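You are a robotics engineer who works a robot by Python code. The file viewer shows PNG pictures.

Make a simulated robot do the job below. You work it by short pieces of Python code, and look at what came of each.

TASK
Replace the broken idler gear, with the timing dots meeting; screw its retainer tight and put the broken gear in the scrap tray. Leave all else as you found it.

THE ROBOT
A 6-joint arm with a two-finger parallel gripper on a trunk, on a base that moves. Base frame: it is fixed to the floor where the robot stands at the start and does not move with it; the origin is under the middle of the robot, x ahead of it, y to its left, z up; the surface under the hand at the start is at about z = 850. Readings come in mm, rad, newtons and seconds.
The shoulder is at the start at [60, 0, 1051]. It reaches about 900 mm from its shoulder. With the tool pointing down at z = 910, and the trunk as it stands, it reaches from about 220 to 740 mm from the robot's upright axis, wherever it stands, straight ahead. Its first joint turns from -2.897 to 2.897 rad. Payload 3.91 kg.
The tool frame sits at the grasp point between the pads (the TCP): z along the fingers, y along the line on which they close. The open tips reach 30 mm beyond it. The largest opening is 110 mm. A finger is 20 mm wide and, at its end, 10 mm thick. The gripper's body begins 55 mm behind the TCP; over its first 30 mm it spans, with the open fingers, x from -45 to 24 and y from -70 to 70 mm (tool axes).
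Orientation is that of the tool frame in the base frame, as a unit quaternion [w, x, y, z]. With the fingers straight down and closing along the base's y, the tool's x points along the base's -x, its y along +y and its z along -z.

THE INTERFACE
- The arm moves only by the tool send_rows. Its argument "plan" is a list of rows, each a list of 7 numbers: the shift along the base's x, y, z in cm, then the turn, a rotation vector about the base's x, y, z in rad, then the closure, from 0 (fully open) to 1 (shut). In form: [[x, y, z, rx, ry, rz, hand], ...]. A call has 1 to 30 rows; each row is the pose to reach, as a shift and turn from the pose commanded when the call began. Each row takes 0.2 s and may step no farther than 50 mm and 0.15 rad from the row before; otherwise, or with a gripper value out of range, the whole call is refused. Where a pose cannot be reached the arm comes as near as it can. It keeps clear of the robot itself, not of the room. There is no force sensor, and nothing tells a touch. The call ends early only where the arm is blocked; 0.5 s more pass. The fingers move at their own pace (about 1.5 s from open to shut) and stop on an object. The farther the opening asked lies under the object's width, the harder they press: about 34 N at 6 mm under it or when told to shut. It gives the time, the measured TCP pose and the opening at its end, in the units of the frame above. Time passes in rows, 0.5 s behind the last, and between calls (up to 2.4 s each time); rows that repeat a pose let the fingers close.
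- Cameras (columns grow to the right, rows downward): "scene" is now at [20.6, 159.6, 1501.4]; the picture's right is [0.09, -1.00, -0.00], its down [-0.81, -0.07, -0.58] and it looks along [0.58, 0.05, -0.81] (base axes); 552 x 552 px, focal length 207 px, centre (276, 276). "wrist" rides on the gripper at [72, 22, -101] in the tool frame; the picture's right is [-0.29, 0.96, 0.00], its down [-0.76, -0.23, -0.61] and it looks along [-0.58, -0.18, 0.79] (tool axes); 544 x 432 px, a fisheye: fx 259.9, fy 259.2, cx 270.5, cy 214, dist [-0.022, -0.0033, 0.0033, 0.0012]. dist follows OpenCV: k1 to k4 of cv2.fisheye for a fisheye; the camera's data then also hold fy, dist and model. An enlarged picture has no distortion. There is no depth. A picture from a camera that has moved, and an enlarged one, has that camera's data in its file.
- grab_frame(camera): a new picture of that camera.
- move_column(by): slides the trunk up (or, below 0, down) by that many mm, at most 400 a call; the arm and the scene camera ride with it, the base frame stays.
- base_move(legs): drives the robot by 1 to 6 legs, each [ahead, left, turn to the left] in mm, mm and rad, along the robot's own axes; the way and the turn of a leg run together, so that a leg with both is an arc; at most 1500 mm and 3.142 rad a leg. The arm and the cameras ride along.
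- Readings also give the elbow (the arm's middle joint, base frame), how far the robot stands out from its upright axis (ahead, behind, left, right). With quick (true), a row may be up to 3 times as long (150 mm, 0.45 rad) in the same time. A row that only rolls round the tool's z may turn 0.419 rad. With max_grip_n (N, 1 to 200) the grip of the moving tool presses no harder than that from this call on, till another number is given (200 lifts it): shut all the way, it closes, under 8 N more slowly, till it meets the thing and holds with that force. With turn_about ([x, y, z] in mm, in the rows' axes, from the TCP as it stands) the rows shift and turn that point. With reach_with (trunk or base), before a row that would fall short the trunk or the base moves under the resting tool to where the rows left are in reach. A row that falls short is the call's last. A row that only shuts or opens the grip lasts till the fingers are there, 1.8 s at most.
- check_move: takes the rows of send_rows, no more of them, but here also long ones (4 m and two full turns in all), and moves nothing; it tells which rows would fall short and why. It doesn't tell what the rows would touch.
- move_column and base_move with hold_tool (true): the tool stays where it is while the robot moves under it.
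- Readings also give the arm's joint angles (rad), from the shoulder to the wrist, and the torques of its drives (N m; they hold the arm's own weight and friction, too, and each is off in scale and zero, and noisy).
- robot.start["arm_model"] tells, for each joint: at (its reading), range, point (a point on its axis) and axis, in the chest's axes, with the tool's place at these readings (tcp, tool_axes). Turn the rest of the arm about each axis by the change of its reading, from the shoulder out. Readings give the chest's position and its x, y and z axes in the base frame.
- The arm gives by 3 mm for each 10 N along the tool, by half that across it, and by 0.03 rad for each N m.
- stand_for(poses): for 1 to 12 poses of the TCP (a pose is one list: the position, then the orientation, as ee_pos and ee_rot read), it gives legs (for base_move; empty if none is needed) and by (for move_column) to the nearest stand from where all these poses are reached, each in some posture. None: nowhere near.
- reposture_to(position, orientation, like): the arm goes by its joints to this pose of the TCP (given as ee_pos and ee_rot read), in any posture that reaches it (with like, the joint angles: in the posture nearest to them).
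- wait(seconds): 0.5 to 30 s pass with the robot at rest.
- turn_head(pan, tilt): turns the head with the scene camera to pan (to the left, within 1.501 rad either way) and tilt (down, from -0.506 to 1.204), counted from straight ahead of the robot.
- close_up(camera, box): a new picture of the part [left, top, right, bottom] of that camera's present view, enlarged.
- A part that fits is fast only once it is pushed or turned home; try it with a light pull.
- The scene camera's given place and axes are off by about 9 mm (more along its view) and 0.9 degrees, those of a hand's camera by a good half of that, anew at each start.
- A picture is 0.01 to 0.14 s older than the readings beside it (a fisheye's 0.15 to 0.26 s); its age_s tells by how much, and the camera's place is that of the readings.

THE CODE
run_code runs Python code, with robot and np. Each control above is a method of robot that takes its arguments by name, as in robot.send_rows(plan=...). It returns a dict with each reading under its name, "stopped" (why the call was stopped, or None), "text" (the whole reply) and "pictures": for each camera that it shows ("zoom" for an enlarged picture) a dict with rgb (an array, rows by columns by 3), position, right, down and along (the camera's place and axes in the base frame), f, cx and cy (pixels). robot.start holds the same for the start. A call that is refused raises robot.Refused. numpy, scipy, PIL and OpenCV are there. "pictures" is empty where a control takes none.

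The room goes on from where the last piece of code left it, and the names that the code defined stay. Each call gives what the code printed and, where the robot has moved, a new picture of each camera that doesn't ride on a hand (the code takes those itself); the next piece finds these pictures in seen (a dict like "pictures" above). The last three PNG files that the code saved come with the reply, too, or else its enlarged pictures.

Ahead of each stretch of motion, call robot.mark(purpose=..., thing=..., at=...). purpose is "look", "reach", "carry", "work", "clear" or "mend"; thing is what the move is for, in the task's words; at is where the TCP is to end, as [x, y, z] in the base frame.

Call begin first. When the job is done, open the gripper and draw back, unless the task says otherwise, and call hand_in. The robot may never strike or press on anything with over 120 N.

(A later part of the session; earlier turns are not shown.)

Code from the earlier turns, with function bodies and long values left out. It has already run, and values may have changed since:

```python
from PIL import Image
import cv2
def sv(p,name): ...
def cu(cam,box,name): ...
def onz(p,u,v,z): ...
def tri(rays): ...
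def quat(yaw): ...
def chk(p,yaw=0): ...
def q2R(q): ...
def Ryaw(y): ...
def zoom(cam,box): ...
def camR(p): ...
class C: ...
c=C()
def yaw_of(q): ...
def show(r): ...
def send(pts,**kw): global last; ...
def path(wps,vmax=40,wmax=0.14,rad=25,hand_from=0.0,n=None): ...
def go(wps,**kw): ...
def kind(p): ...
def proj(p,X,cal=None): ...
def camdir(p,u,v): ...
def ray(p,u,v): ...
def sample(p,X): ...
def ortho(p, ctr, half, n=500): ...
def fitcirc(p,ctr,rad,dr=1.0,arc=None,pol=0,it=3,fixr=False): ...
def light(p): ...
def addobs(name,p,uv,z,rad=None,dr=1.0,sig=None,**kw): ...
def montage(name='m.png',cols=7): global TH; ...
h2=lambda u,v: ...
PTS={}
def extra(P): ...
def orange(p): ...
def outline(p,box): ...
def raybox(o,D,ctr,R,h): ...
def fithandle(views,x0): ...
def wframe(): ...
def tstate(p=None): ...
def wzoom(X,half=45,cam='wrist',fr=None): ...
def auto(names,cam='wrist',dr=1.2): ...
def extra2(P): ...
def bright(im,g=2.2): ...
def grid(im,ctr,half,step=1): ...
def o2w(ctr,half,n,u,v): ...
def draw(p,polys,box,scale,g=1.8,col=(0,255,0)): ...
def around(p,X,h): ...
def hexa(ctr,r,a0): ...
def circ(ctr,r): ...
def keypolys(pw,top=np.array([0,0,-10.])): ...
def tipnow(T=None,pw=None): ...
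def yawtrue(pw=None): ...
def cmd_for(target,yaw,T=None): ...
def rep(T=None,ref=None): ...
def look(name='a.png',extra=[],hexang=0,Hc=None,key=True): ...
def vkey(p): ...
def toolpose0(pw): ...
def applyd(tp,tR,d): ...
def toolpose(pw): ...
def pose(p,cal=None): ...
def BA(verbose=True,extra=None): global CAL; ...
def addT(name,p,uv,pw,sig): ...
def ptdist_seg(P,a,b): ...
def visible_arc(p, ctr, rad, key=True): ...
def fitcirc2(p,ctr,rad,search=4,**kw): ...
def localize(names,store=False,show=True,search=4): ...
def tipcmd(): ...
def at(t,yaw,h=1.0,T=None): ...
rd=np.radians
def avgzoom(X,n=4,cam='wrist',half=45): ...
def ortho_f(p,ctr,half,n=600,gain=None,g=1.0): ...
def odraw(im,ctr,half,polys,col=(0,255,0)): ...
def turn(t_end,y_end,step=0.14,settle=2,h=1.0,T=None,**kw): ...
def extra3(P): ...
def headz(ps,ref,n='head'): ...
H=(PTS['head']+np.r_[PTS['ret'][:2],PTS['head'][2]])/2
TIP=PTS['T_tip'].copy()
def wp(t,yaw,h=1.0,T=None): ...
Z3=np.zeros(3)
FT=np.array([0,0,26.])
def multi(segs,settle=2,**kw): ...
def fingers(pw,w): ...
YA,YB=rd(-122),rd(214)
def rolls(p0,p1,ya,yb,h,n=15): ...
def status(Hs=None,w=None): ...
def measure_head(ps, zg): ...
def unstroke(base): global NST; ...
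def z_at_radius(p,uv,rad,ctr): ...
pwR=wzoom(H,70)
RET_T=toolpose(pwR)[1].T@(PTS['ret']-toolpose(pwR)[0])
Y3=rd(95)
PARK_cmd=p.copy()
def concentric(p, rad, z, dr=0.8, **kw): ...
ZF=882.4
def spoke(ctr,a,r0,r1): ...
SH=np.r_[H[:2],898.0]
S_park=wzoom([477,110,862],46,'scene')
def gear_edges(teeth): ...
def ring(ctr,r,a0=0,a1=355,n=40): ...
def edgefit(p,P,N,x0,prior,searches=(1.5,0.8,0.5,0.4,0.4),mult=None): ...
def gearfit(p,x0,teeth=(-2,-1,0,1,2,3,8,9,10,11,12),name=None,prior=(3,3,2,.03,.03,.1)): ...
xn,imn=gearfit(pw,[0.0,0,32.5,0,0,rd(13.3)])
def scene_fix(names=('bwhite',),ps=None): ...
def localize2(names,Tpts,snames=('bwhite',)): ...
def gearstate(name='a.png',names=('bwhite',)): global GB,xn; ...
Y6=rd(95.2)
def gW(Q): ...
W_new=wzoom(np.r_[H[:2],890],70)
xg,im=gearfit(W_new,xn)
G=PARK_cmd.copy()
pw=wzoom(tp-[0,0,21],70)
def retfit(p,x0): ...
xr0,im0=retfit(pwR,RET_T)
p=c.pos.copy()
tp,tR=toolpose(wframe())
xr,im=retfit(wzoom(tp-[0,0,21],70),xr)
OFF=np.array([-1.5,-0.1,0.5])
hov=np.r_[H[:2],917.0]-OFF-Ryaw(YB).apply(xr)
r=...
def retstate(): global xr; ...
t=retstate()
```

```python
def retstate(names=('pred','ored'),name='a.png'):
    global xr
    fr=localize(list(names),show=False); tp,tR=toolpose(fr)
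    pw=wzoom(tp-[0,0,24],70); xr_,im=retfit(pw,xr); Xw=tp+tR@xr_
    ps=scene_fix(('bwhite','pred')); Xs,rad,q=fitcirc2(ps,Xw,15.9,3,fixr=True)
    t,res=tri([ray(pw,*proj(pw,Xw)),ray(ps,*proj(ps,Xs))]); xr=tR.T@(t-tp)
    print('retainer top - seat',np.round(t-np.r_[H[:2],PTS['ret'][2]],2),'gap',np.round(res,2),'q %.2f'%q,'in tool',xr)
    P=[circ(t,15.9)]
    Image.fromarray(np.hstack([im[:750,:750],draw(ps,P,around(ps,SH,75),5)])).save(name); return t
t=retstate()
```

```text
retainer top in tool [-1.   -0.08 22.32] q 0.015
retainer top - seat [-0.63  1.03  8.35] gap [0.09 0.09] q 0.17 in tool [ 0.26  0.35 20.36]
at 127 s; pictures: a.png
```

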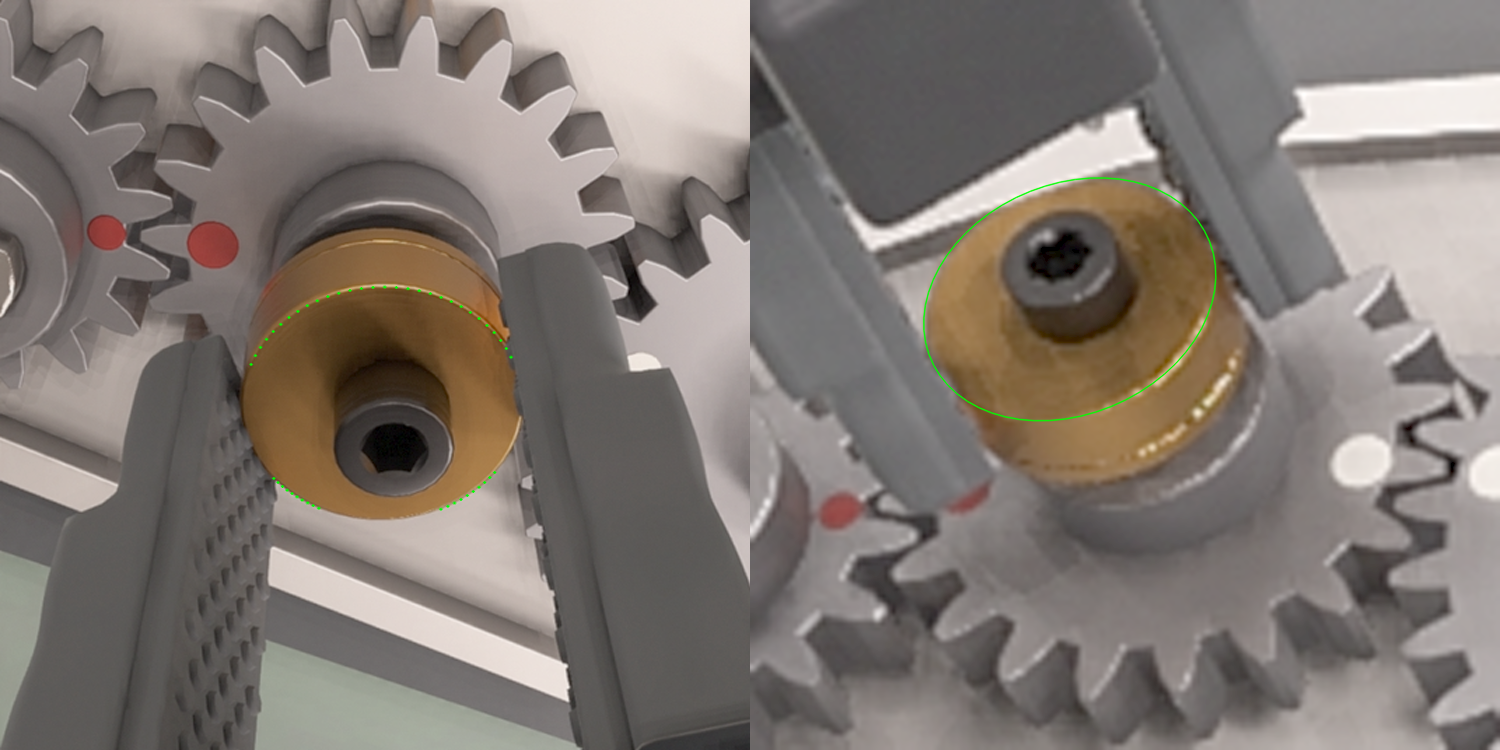

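```python
p=c.pos+[0.55,-0.85,-4.4]
r=send([(c.pos+[0.5,-0.8,-1.8],YB,1),(p+[0,0,.8],YB,1),(p,YB,1),(p,YB,1),(p,YB,1),(p,YB,1)])
t=retstate()
```

```text
t 128.3 pos [520.6, 338.2, 934.9] err [-0.5  1.4  1.4] roterr [0.002, -0.001, 0.001] yaw_cmd 214.0 w 30.9 stop None
   q [-0.949, 0.824, 0.0, 1.22, 0.0, 1.096, -2.932] tau [-1.49, -25.61, -0.14, -7.21, 0.05, 0.04, -0.02]
retainer top in tool [-1.01 -0.05 22.46] q 0.026
retainer top - seat [ 0.39 -0.21  4.08] gap [0.09 0.09] q 0.11 in tool [-0.39  0.03 21.51]
at 128 s; pictures: scene, a.png
```

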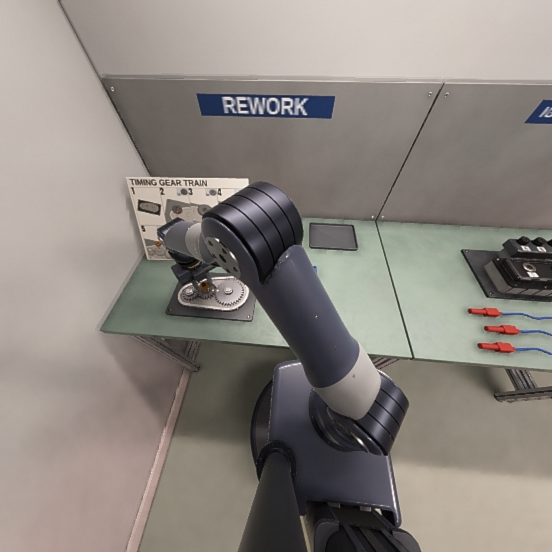

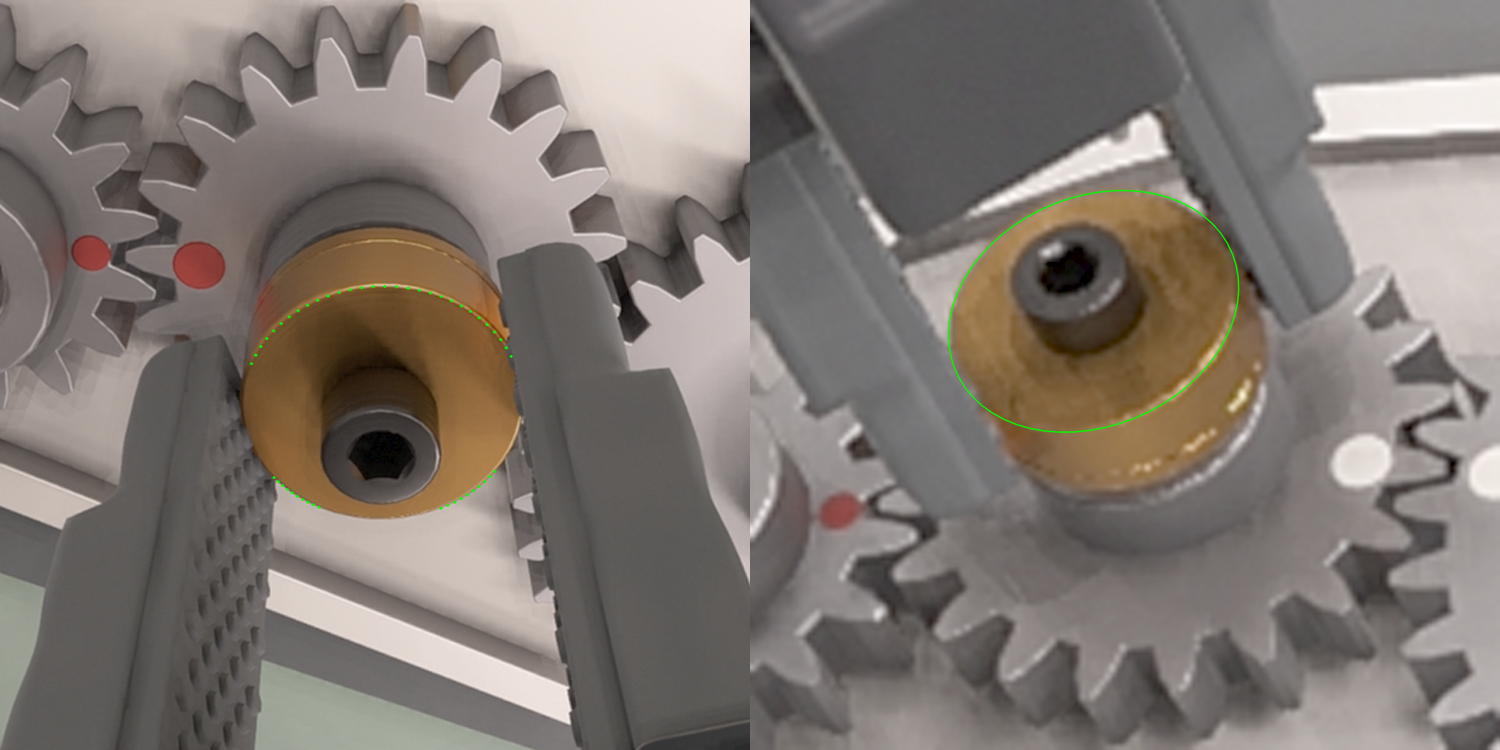

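```python
p=c.pos+[-0.2,0.1,0]
r=send([(p+[0,0,-z],YB,1) for z in (1.2,2.6,4,4.9,4.9,4.9)])
t=retstate()
```

```text
t 129.6 pos [519.7, 337.4, 930.5] err [-1.2  0.5  1.9] roterr [0.002, -0.001, 0.001] yaw_cmd 214.0 w 30.9 stop None
   q [-0.951, 0.831, 0.0, 1.223, 0.0, 1.086, -2.93] tau [-1.12, -23.55, -0.64, -6.96, 0.0, 0.02, 0.06]
retainer top in tool [-1.06 -0.09 22.56] q 0.023
retainer top - seat [-0.35 -0.01  0.23] gap [0.1 0.1] q 0.13 in tool [-0.89 -0.15 22.32]
at 130 s; pictures: scene, a.png
```

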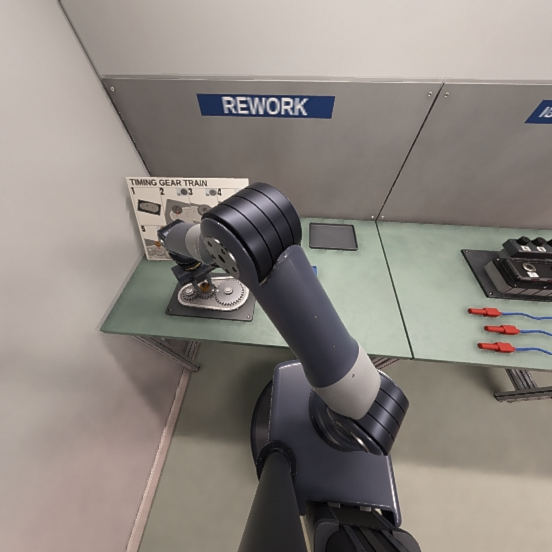

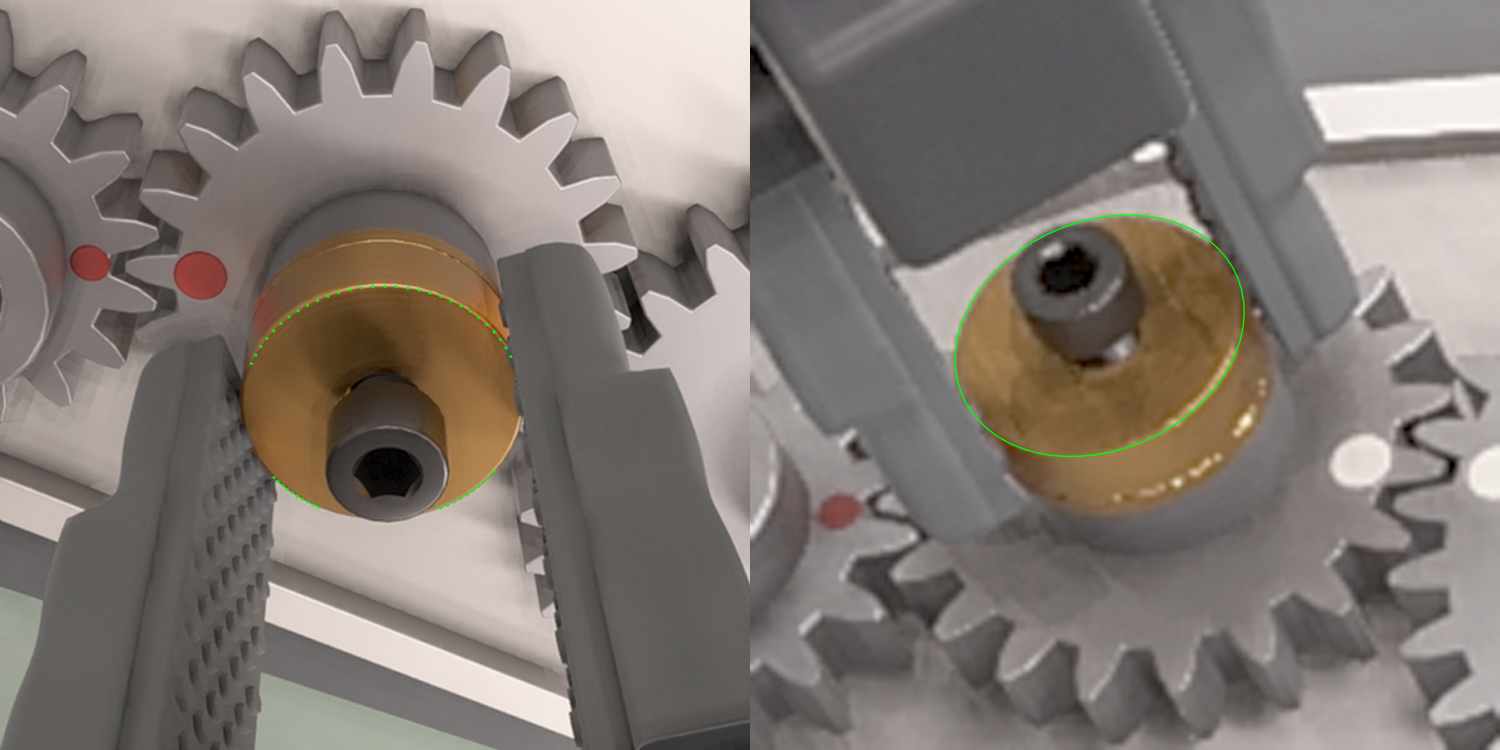

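```python
robot.mark(purpose='reach',thing='retainer screw',at=[519,337,944])
p=c.pos.copy(); base=np.array([520.95,336.85,943.9])
r=send([(p+[0,0,.5],YB,1.0),(p+[0,0,.5],YB,0.64),(p+[0,0,7],YB,0.64),(base-[0,0,1.5],YB,0.64),(base,YB,0.7),(base,YB,1.0),(base,YB,1.0)])
def headstate(zg):
    fr=localize(['pred','ored','owhite','bwhite'],show=False); rep(FT)
    pw=wzoom(H); ps=scene_fix(('bwhite',))
    z,q=measure_head(ps,zg); print('head top z %.2f (seated 916.03) q %.2f'%(z,q))
    Hs=np.r_[H[:2],z]; P=[circ(Hs,6.4),circ(PTS['ret'],15.9)]
    Image.fromarray(np.hstack([draw(pw,P,(22,22,522,522),1.5)[:750,:750],draw(ps,P,around(ps,H,75),5)])).save('a.png'); return z,pw
z0,pw=headstate(921)
robot.mark(purpose='work',thing='retainer screw: run in by the fingers',at=[519,337,942])
pts=[(base-[0,0,0.7],YB-0.15,1.0)]+rolls(base-[0,0,0.7],base-[0,0,1.7],YB-0.15,YA,1.0); pts+=[pts[-1]]*2
r=send(pts)
z1,pw=headstate(919.9)
```

```text
t 131.9 pos [519.9, 337.6, 943.3] err [-1.1  0.8 -0.6] roterr [-0.004, 0.001, -0.001] yaw_cmd 214.0 w 11.9 stop None
   q [-0.951, 0.808, 0.0, 1.213, -0.003, 1.121, -2.929] tau [-2.13, -25.04, -0.19, -7.24, 0.26, -0.06, 0.02]
tip-ref [-0.53 -0.35  2.17] | tip-cmdtip [-2.4   0.09  0.3 ] | rot err mrad [-4.8  0.1  0.8]
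head top z 920.78 (seated 916.03) q 0.07
t 135.6 pos [519.6, 337.5, 943.0] err [-1.4  0.6  0.8] roterr [-0.004, -0.0, -0.006] yaw_cmd -122.0 w 11.9 stop None
   q [-0.951, 0.812, 0.0, 1.211, -0.003, 1.121, 2.943] tau [-2.97, -22.73, -0.41, -7.45, 0.3, -0.03, 0.07]
tip-ref [-1.03 -0.74  0.66] | tip-cmdtip [-2.9  -0.3   0.48] | rot err mrad [-2.9 -0.3 -5.3]
head top z 919.81 (seated 916.03) q 0.12
at 136 s; pictures: scene, a.png
```

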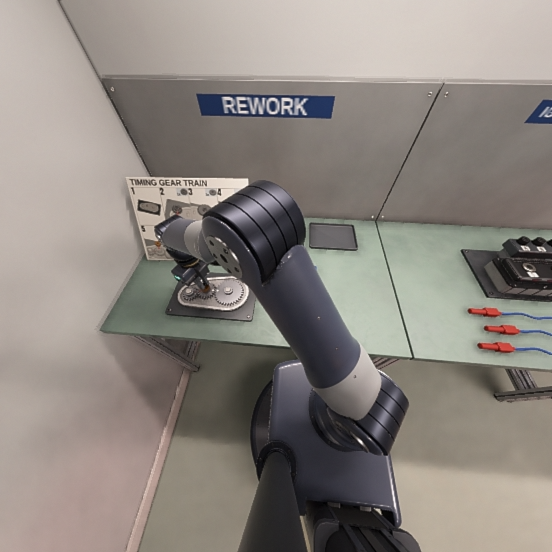

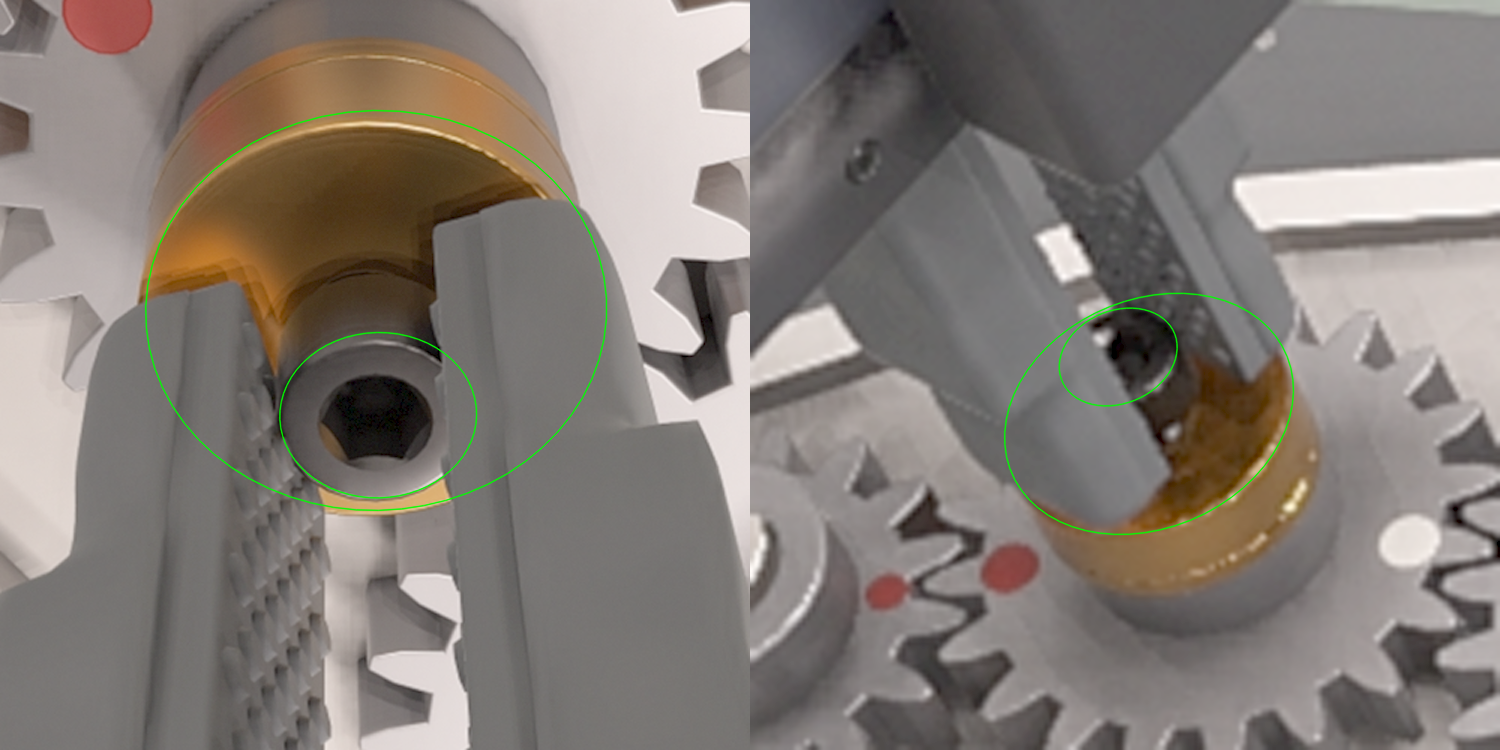

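```python
def instroke(b,frac=1.0):
    send([(c.pos,YA,0.82)]+rolls(c.pos,b,c.yaw,YB,0.82)+[(b,YB,1.0)])
    ye=YB+(YA-YB)*frac; n=int(np.ceil(15*frac))
    pts=rolls(b,b-[0,0,1.3*frac],YB,ye,1.0,n); pts+=[pts[-1]]*2
    return send(pts)
base=base+[0.1,-0.05,-1.2]
r=instroke(base); z2,pw=headstate(918.65)
if 918.1<z2<919.2:
    base=base+[0,0,-1.15]
    r=instroke(base); z3,pw=headstate(917.5)
```

```text
t 140.0 pos [519.6, 337.7, 942.9] err [-1.5  0.9  0.2] roterr [-0.001, 0.002, -0.003] yaw_cmd 214.0 w 11.8 stop None
   q [-0.949, 0.81, 0.0, 1.213, 0.003, 1.119, -2.93] tau [-2.13, -24.24, -0.38, -7.64, 0.13, -0.01, 0.08]
t 143.5 pos [519.8, 337.2, 942.3] err [-1.3  0.4  0.9] roterr [0.001, -0.002, -0.005] yaw_cmd -122.0 w 12.1 stop None
   q [-0.948, 0.81, 0.0, 1.218, 0.002, 1.108, 2.936] tau [-0.65, -23.63, -0.43, -4.53, -0.01, 0.81, 0.09]
tip-ref [-0.6  -0.14 -0.19] | tip-cmdtip [-2.57  0.35  0.43] | rot err mrad [ 2.7 -2.3 -4.6]
head top z 918.32 (seated 916.03) q 0.11
t 147.9 pos [519.1, 337.9, 942.0] err [-2.   1.1  0.5] roterr [-0.001, 0.002, 0.003] yaw_cmd 214.0 w 11.7 stop None
   q [-0.949, 0.813, 0.0, 1.213, 0.002, 1.115, -2.937] tau [-1.28, -25.12, -0.14, -7.13, 0.03, 0.11, 0.11]
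t 151.5 pos [520.7, 338.2, 940.4] err [-0.4  1.4  0.1] roterr [0.003, 0.002, 0.003] yaw_cmd -122.0 w 11.6 stop None
   q [-0.948, 0.813, 0.0, 1.218, 0.003, 1.11, 2.929] tau [-0.17, -24.9, -0.6, -7.91, -0.07, 0.0, 0.09]
tip-ref [-0.06 -0.34 -1.54] | tip-cmdtip [-2.04  0.15  0.24] | rot err mrad [0.  1.8 1.5]
head top z 917.11 (seated 916.03) q 0.26
at 152 s; pictures: scene, a.png
```

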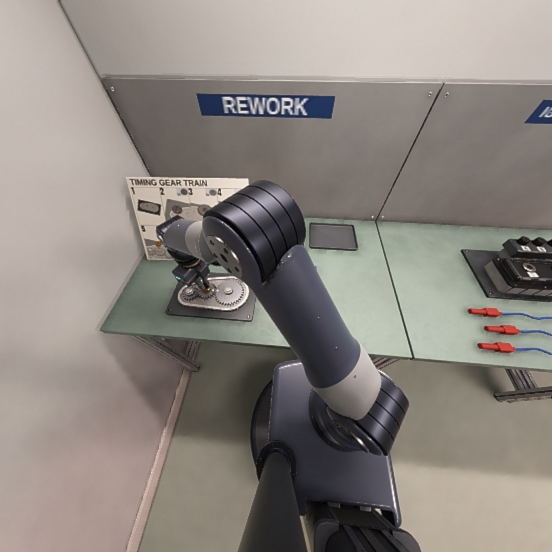

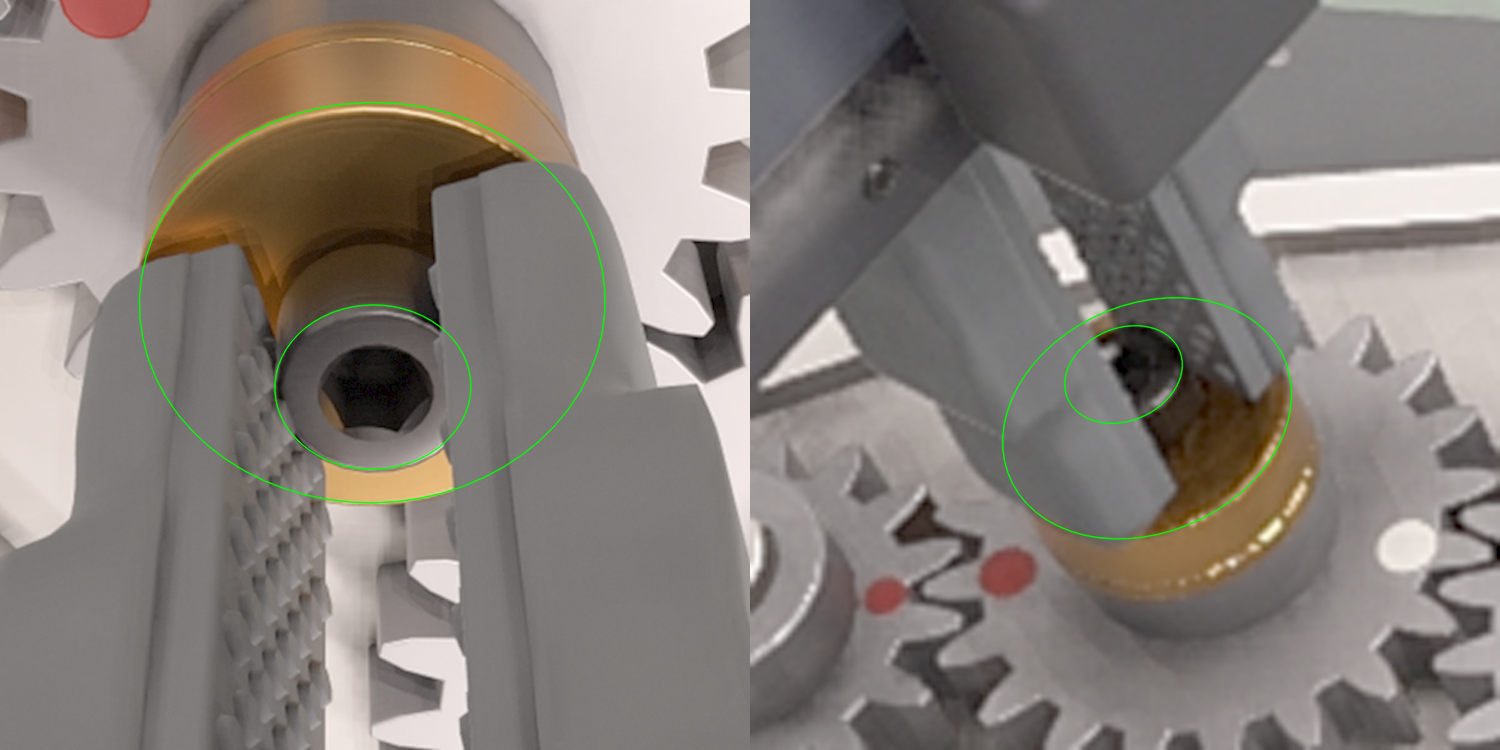

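```python
base=base+[0,0,-1.0]
r=instroke(base,0.8); z4,pw=headstate(916.35)
Hs=np.r_[H[:2],916.35]
Image.fromarray(odraw(ortho_f(pw,Hs,8,700,1.5,1.4),Hs,8,[circ(Hs,6.4)])).save('b.png')
```

```text
t 155.9 pos [519.4, 336.5, 942.4] err [-1.7 -0.3  1.9] roterr [0.004, 0.007, 0.006] yaw_cmd 214.0 w 12.3 stop None
   q [-0.946, 0.815, 0.0, 1.215, 0.007, 1.114, -2.941] tau [-0.73, -25.02, -0.48, -8.17, -0.24, 0.04, 0.06]
t 158.9 pos [520.5, 336.5, 940.6] err [-0.6 -0.3  1.1] roterr [-0.001, -0.002, -0.002] yaw_cmd -54.8 w 12.3 stop None
   q [-0.949, 0.815, 0.0, 1.216, -0.002, 1.108, 1.761] tau [-2.08, -24.69, -0.58, -6.83, 0.14, 0.59, 0.06]
tip-ref [ 0.15 -0.41 -2.59] | tip-cmdtip [-1.83  0.08 -0.07] | rot err mrad [-0.7 -3.  -1.2]
head top z 920.18 (seated 916.03) q 0.14
at 159 s; pictures: scene, a.png, b.png
```

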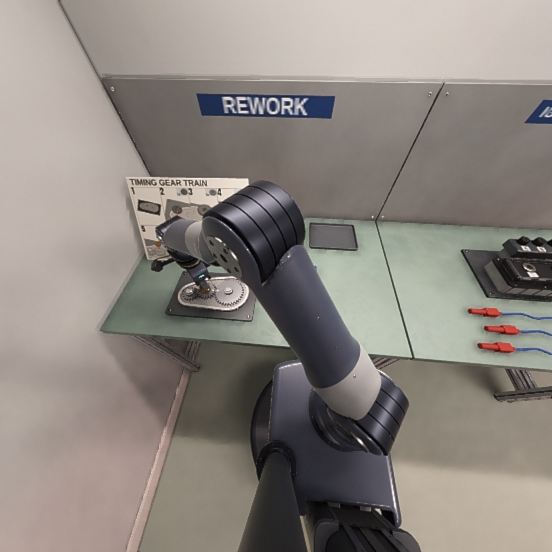

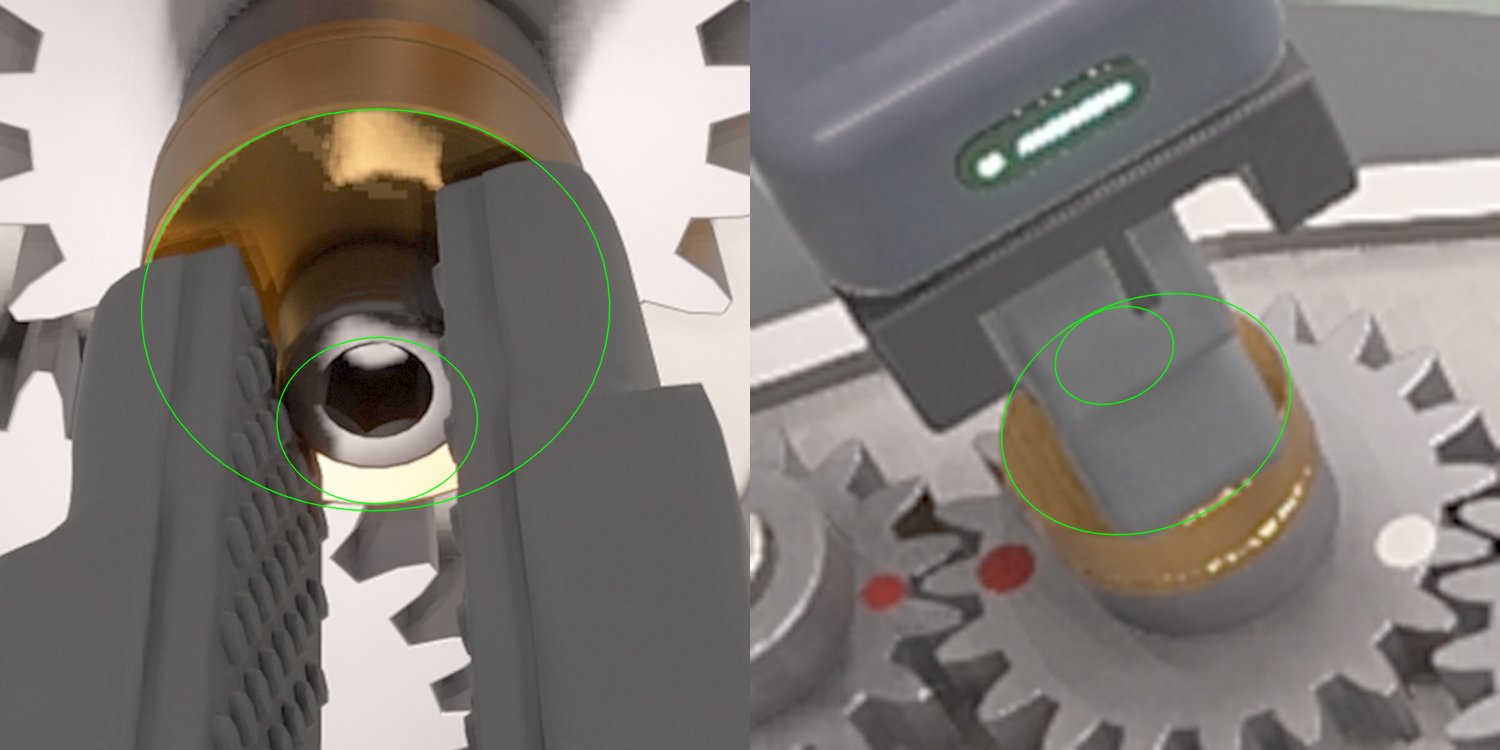

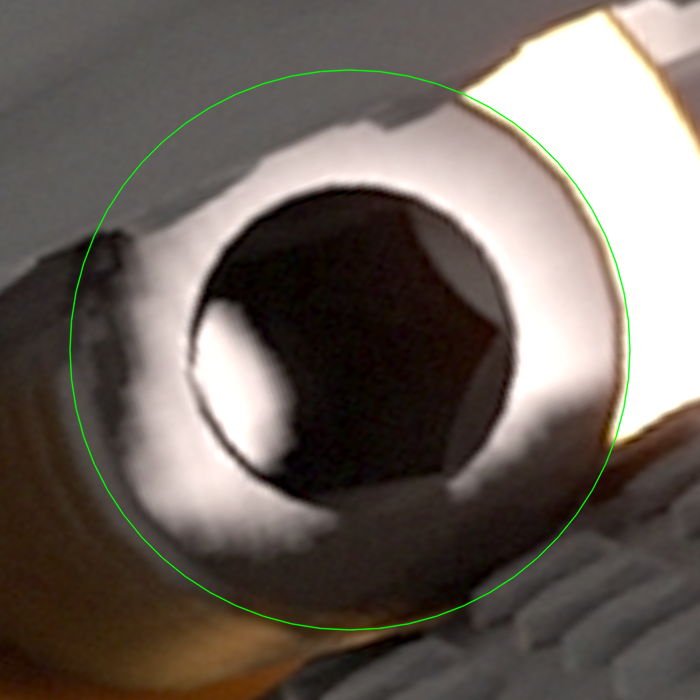

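```python
robot.mark(purpose='reach',thing='hex key',at=[591,37,958])
Y=rd(75.1); OFFk=np.array([-2.2,0.2,0.3]); p=c.pos.copy(); y0=c.yaw
G=np.array([591.3,37.3,958.0])-OFFk
r=multi([[(p,y0,0.76)],lambda:path([([p[0],p[1],975],y0,0.72),([560,200,1030],rd(5),0.6),([G[0],G[1],1035],Y,0.6),(G+[0,0,30],Y,0.6)],rad=22,wmax=.148),[(G+[0,0,14],Y,.6),(G+[0,0,4],Y,.6),(G,Y,.6)]],settle=3)
localize(['hole2']); rep(Z3,np.array([591.3,37.3,958]))
Wk=zoom('wrist',[200,130,360,290]); Sk=wzoom([591,37,940],46,'scene')
Image.fromarray(np.hstack([Wk['rgb'],Sk['rgb'][:544]])).save('a.png')
```

```text
rows 26
t 164.5 pos [591.7, 36.3, 960.8] err [-1.8 -0.8  3.1] roterr [0.0, 0.003, 0.002] yaw_cmd 75.1 w 43.1 stop None
   q [-0.332, 0.6, 0.0, 1.529, 0.002, 1.014, -1.127] tau [-1.11, -20.83, -0.54, -6.6, 0.02, 0.08, 0.02]
   hole2 r 4.93 q 0.03 ok;
   d [ 1.89 -1.3   0.06 -0.38 -0.43  0.36] res [0.01]
tip-ref [-0.24 -1.46  0.05] | tip-cmdtip [-2.44 -1.26  0.35] | rot err mrad [1.5 5.6 3.4]
at 165 s; pictures: scene, a.png
```

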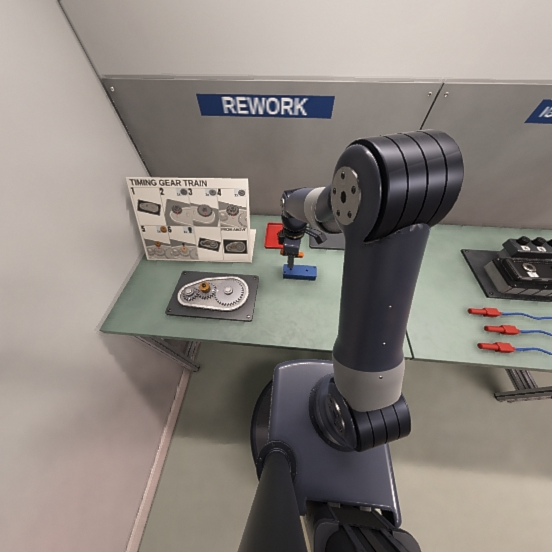

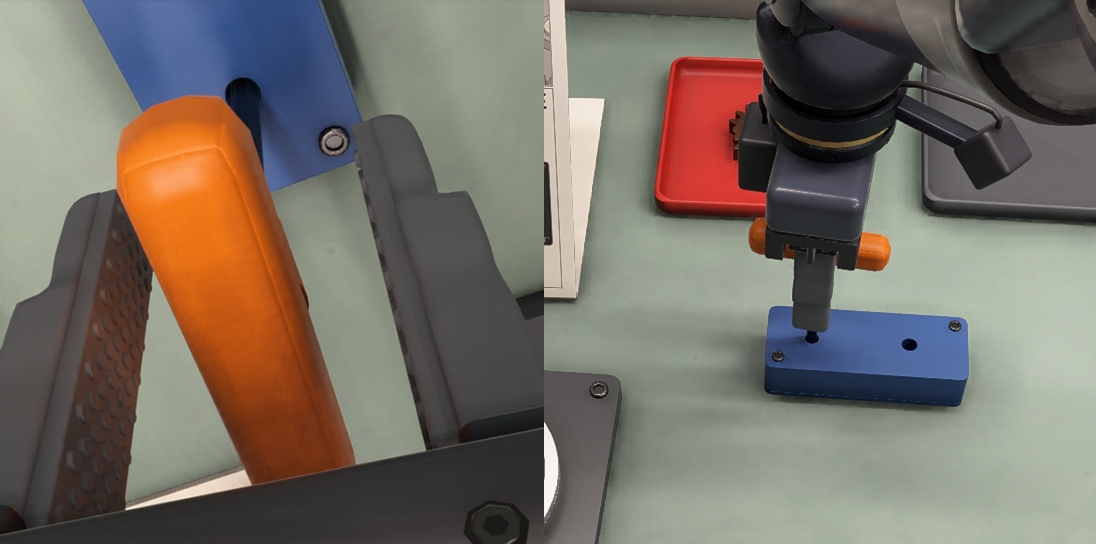

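```python
p=c.pos+[0.1,0.8,0]
r=send([(p,Y,0.7),(p,Y,0.78),(p,Y,1.0),(p,Y,1.0)])
KEY_cmd=p.copy()
robot.mark(purpose='carry',thing='hex key to the retainer screw',at=[519,337,1030])
Y7=rd(99); OFF=np.array([-1.7,0.1,0.3]); Hs=np.r_[H[:2],916.35]
hov=Hs+[0,0,7]-OFF-Ryaw(Y7).apply(TIP)
r=multi([[(p+[0,0,5],Y,1.0),(p+[0,0,18],Y,1.0),(p+[0,0,38],Y,1.0)],lambda:path([([p[0],p[1],1046],Y,1.0),(hov+[0,0,16],Y7,1.0),(hov+[0,0,4],Y7,1.0)],rad=28,vmax=38),[(hov,Y7,1)]],settle=4)
def keyfit():
    """tip of the key in the hand: wrist edges for the ray, length kept"""
    pw=wzoom(tipnow(),30)
    P=[];N=[]
    V=hexa([0,0,0],3.4,np.pi/2)
    for i in range(6):
        m=(V[i]+V[i+1])/2; n=m/np.linalg.norm(m)
        if n[0]>0.4:
            for s in np.linspace(.2,.8,7): P.append(V[i]+(V[i+1]-V[i])*s); N.append(n)
    return pw
fr=localize(['pred','bwhite','owhite','ret']); rep(ref=Hs); pw,ps=look(Hc=Hs,hexang=rd(38))
```

```text
t 166.1 pos [591.6, 38.3, 959.3] err [-2.   0.4  1.6] roterr [-0.003, -0.002, 0.002] yaw_cmd 75.1 w 17.3 stop None
   q [-0.337, 0.599, 0.0, 1.532, -0.003, 1.007, -1.121] tau [-1.25, -20.42, -0.38, -6.73, 0.04, 0.03, 0.05]
rows 20
t 170.2 pos [518.3, 338.4, 1030.9] err [-2.4  0.6 -0. ] roterr [-0.0, -0.0, 0.004] yaw_cmd 99.0 w 17.3 stop None
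   q [-0.953, 0.707, 0.0, 1.108, 0.0, 1.325, -0.923] tau [-1.32, -24.68, -0.53, -8.23, 0.05, 0.09, 0.03]
   pred r 2.50 q 0.02 ok;   bwhite r 3.30 q 0.01 ok;   owhite r 3.31 q 0.02 ok;   ret r 15.89 q 0.05 ok;
   d [ 0.72 -0.53 -0.73  1.77  2.56  0.28] res [0.08 0.04 0.17 0.44]
tip-ref [-0.94  0.77  5.82] | tip-cmdtip [-2.64  0.87 -0.88] | rot err mrad [1.6 2.5 2.6]
at 170 s; pictures: scene, a.png
```

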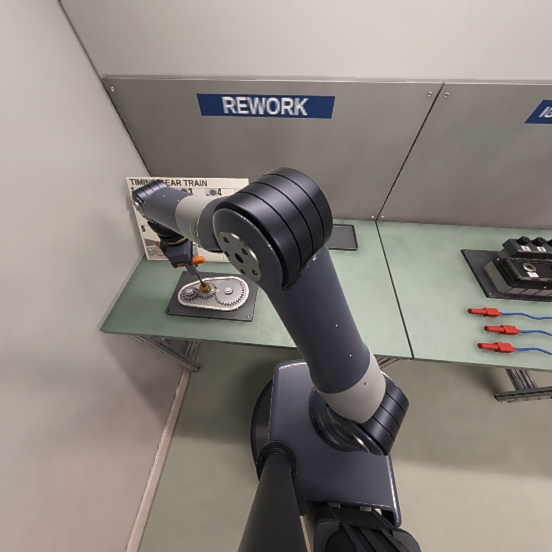

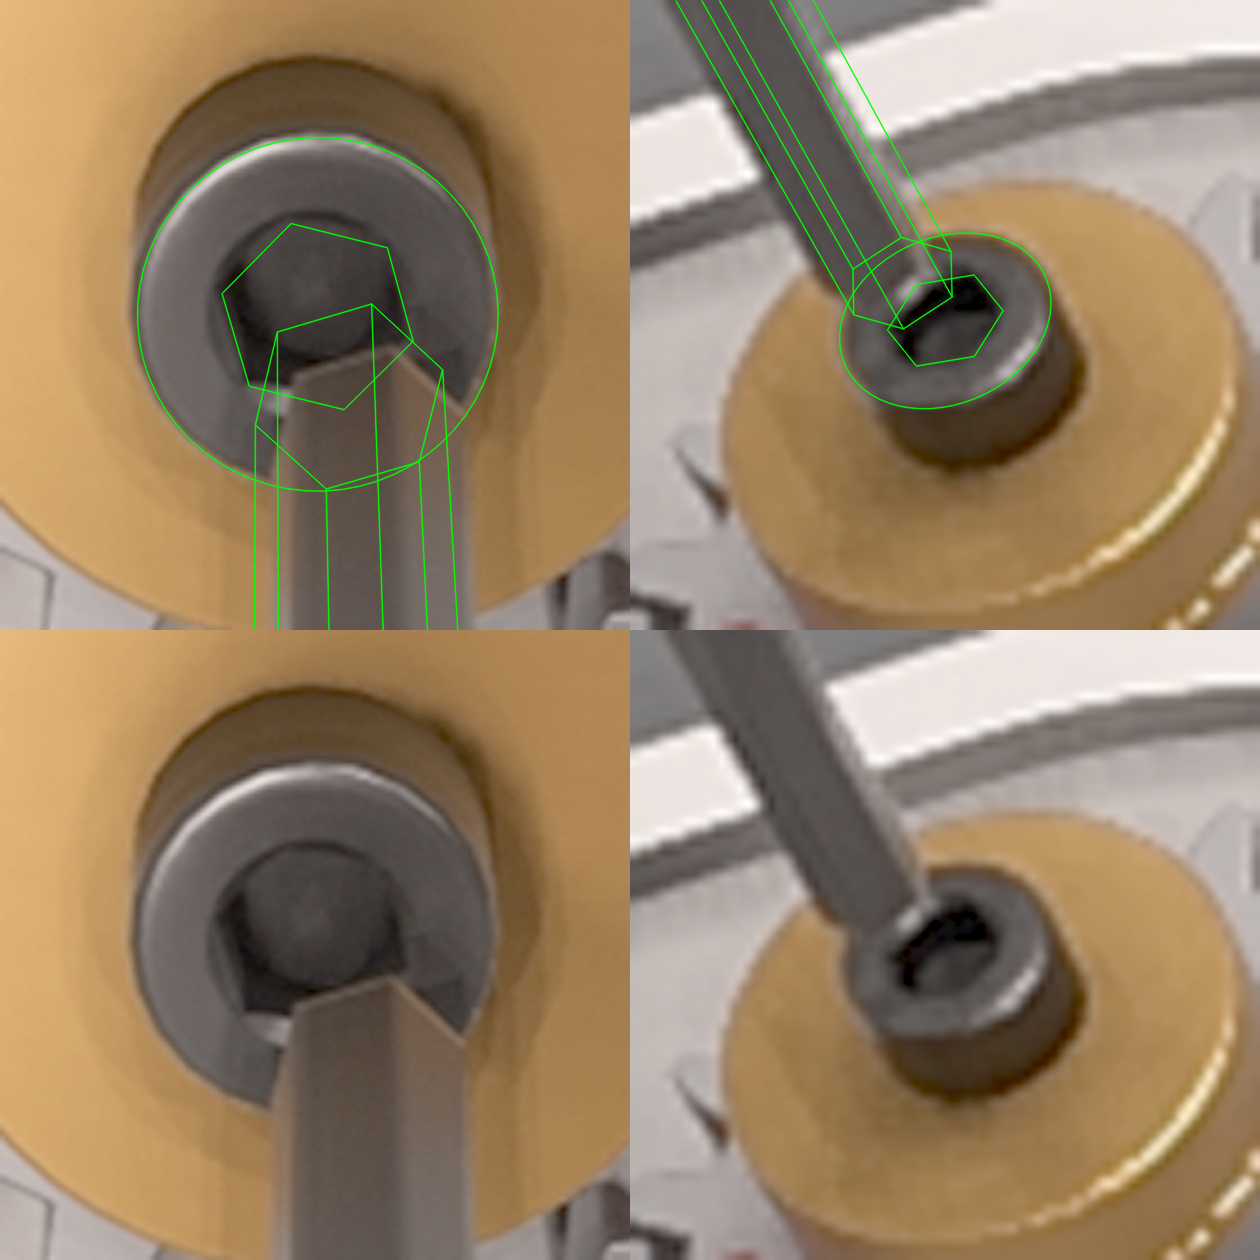

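```python
bw=around(pw,Hs,70); bs=around(ps,Hs,35)
uvw=proj(pw,tipnow(pw=pw))+np.array([18,41])/4.5
uvs=(bs[0]+(878-630)/9,bs[1]+272/9)
PTS['head']=Hs.copy()
fr=localize(['pred','bwhite','head']); scene_fix(('bwhite','pred'),ps)
t,res=tri([ray(pw,*uvw),ray(ps,*uvs)]); tp,tR=toolpose(pw); TIP_old=TIP.copy(); TIP=tR.T@(t-tp); print(TIP,res)
rep(ref=Hs); pw,ps=look(Hc=Hs,hexang=rd(38))
```

```text
pred r 2.49 q 0.02 ok;   bwhite r 3.29 q 0.01 ok;   head r 6.39 q 0.10 REJ;
   d [ 0.29 -0.26 -0.4  -0.48 -0.19  1.12] res [0.03 0.03]
[ -0.23   0.39 105.94] [np.float64(0.028687644906427764), np.float64(0.028687644906508963)]
tip-ref [-1.58  1.55  8.1 ] | tip-cmdtip [-2.77  0.9  -0.55] | rot err mrad [-0.7 -0.2  3.5]
at 170 s; pictures: a.png
```

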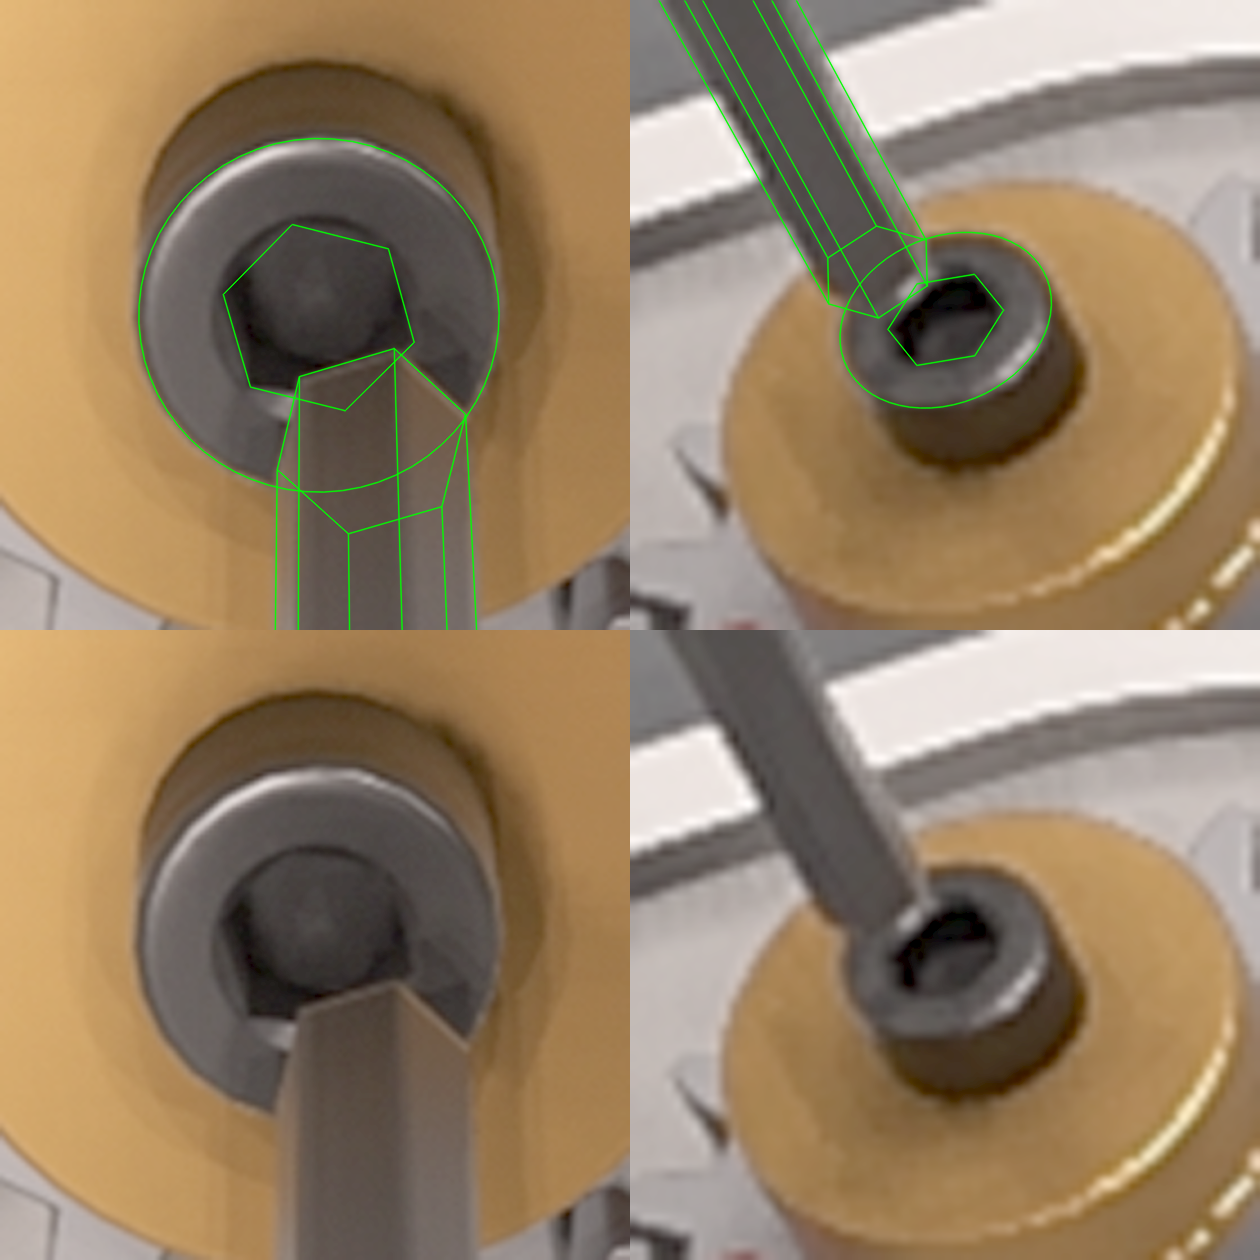

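```python
robot.mark(purpose='work',thing='retainer screw: seat the hex key',at=[519,337,1019])
p=c.pos+[1.15,-1.15,-7.2]
r=send([(c.pos+[1.0,-1.0,-3.5],Y7,1),(p+[0,0,1.2],Y7,1),(p,Y7,1),(p,Y7,1),(p,Y7,1),(p,Y7,1)])
fr=localize(['pred','bwhite']); scene_fix(('bwhite','pred')); rep(ref=Hs); pw,ps=look(Hc=Hs,hexang=rd(38))
```

```text
t 171.5 pos [520.6, 337.7, 1024.2] err [-1.2  1.1  0.5] roterr [0.001, 0.002, 0.0] yaw_cmd 99.0 w 17.3 stop None
   q [-0.948, 0.714, 0.0, 1.115, 0.0, 1.311, -0.929] tau [-1.53, -24.5, -0.51, -7.98, -0.01, 0.05, 0.07]
   pred r 2.49 q 0.01 ok;   bwhite r 3.31 q 0.02 ok;
   d [ 0.27 -0.16 -0.04 -0.11 -0.16  0.12] res [0. 0.]
tip-ref [0.68 0.05 1.95] | tip-cmdtip [-1.67  0.55  0.5 ] | rot err mrad [-0.5 -0.8  3.2]
at 172 s; pictures: scene, a.png
```

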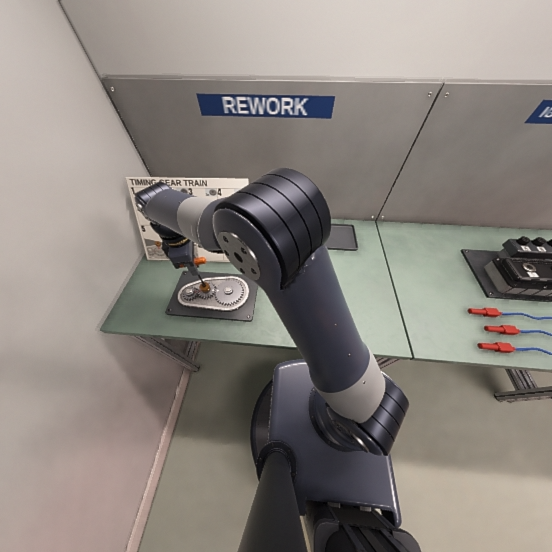

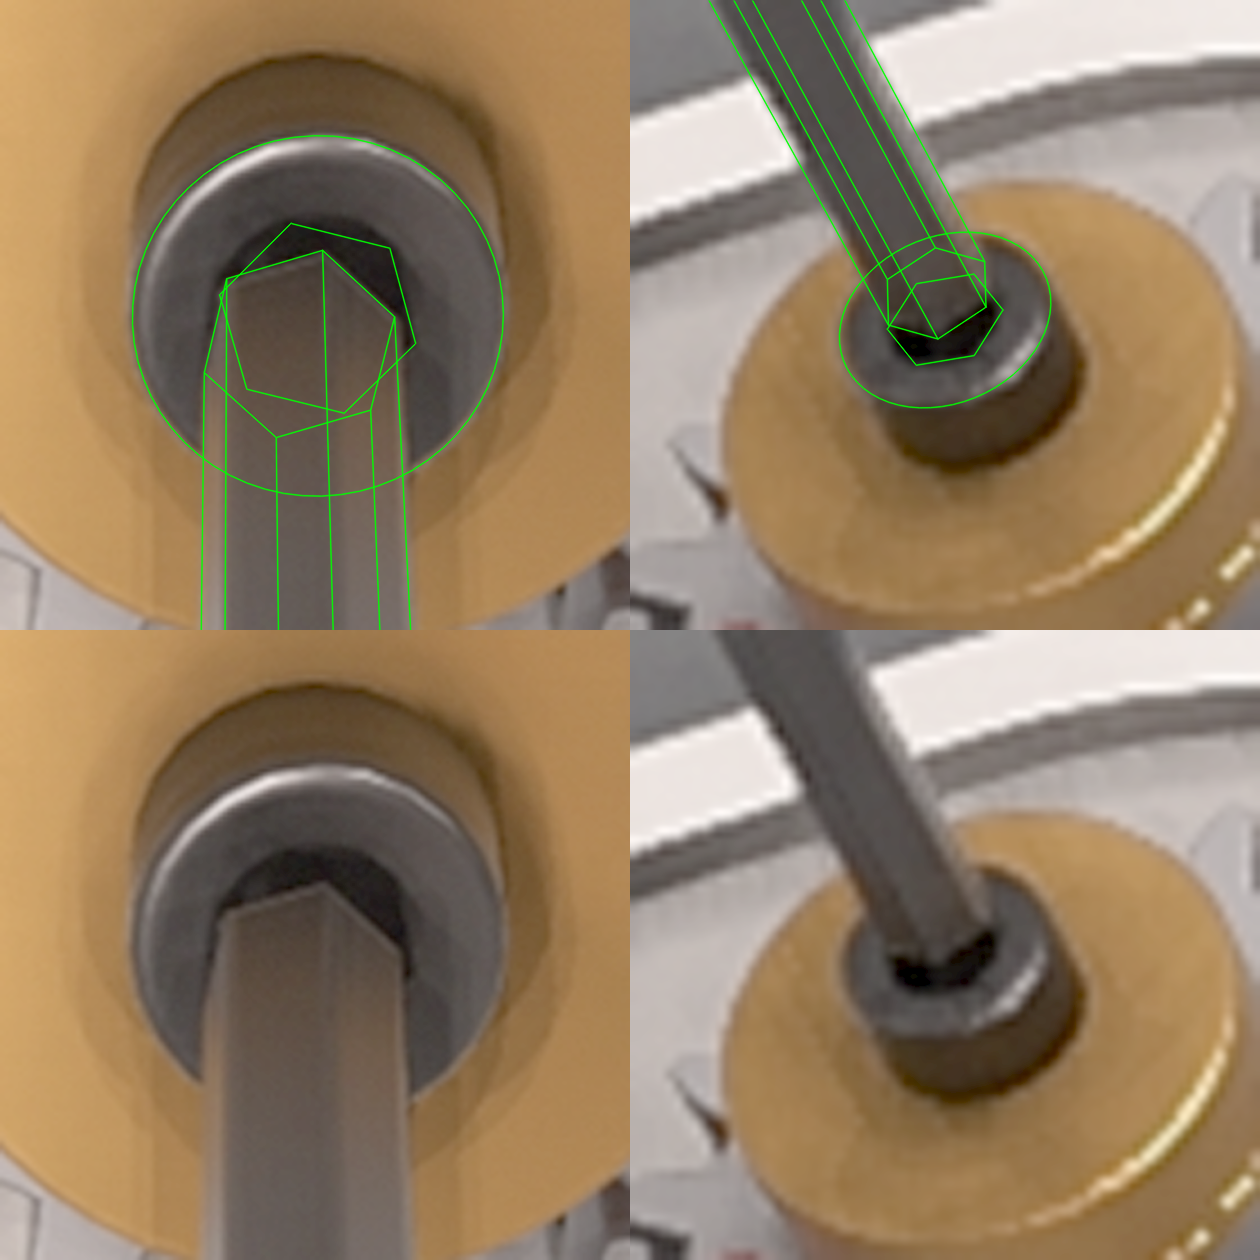

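```python
t0=tipcmd()+[-0.55,-0.05,0]
r=send([at(t0+[0,0,-0.8],Y7),at(t0+[0,0,-1.6],Y7),at(t0+[0,0,-3],Y7-rd(1)),at(t0+[0,0,-4.3],Y7-rd(2)),at(t0+[0,0,-5.4],Y7-rd(3)),at(t0+[0,0,-5.4],Y7-rd(3)),at(t0+[0,0,-5.4],Y7-rd(3))])
fr=localize(['pred','bwhite']); scene_fix(('bwhite','pred')); rep(ref=Hs); pw,ps=look(Hc=Hs,hexang=rd(38))
```

```text
t 173.0 pos [519.1, 337.3, 1019.3] err [-2.2  0.8  1. ] roterr [0.002, -0.007, 0.006] yaw_cmd 96.0 w 17.3 stop None
   q [-0.949, 0.712, 0.0, 1.133, -0.002, 1.288, -0.876] tau [-0.72, -23.72, -0.47, -6.67, 0.0, 0.53, -0.04]
   pred r 2.49 q 0.02 ok;   bwhite r 3.29 q 0.02 ok;
   d [ 0.06 -0.56 -0.12 -0.38 -0.04  0.58] res [0.01 0.01]
tip-ref [ 0.01  0.12 -3.  ] | tip-cmdtip [-1.79  0.68  0.95] | rot err mrad [ 4.4 -3.9  5. ]
at 173 s; pictures: scene, a.png
```

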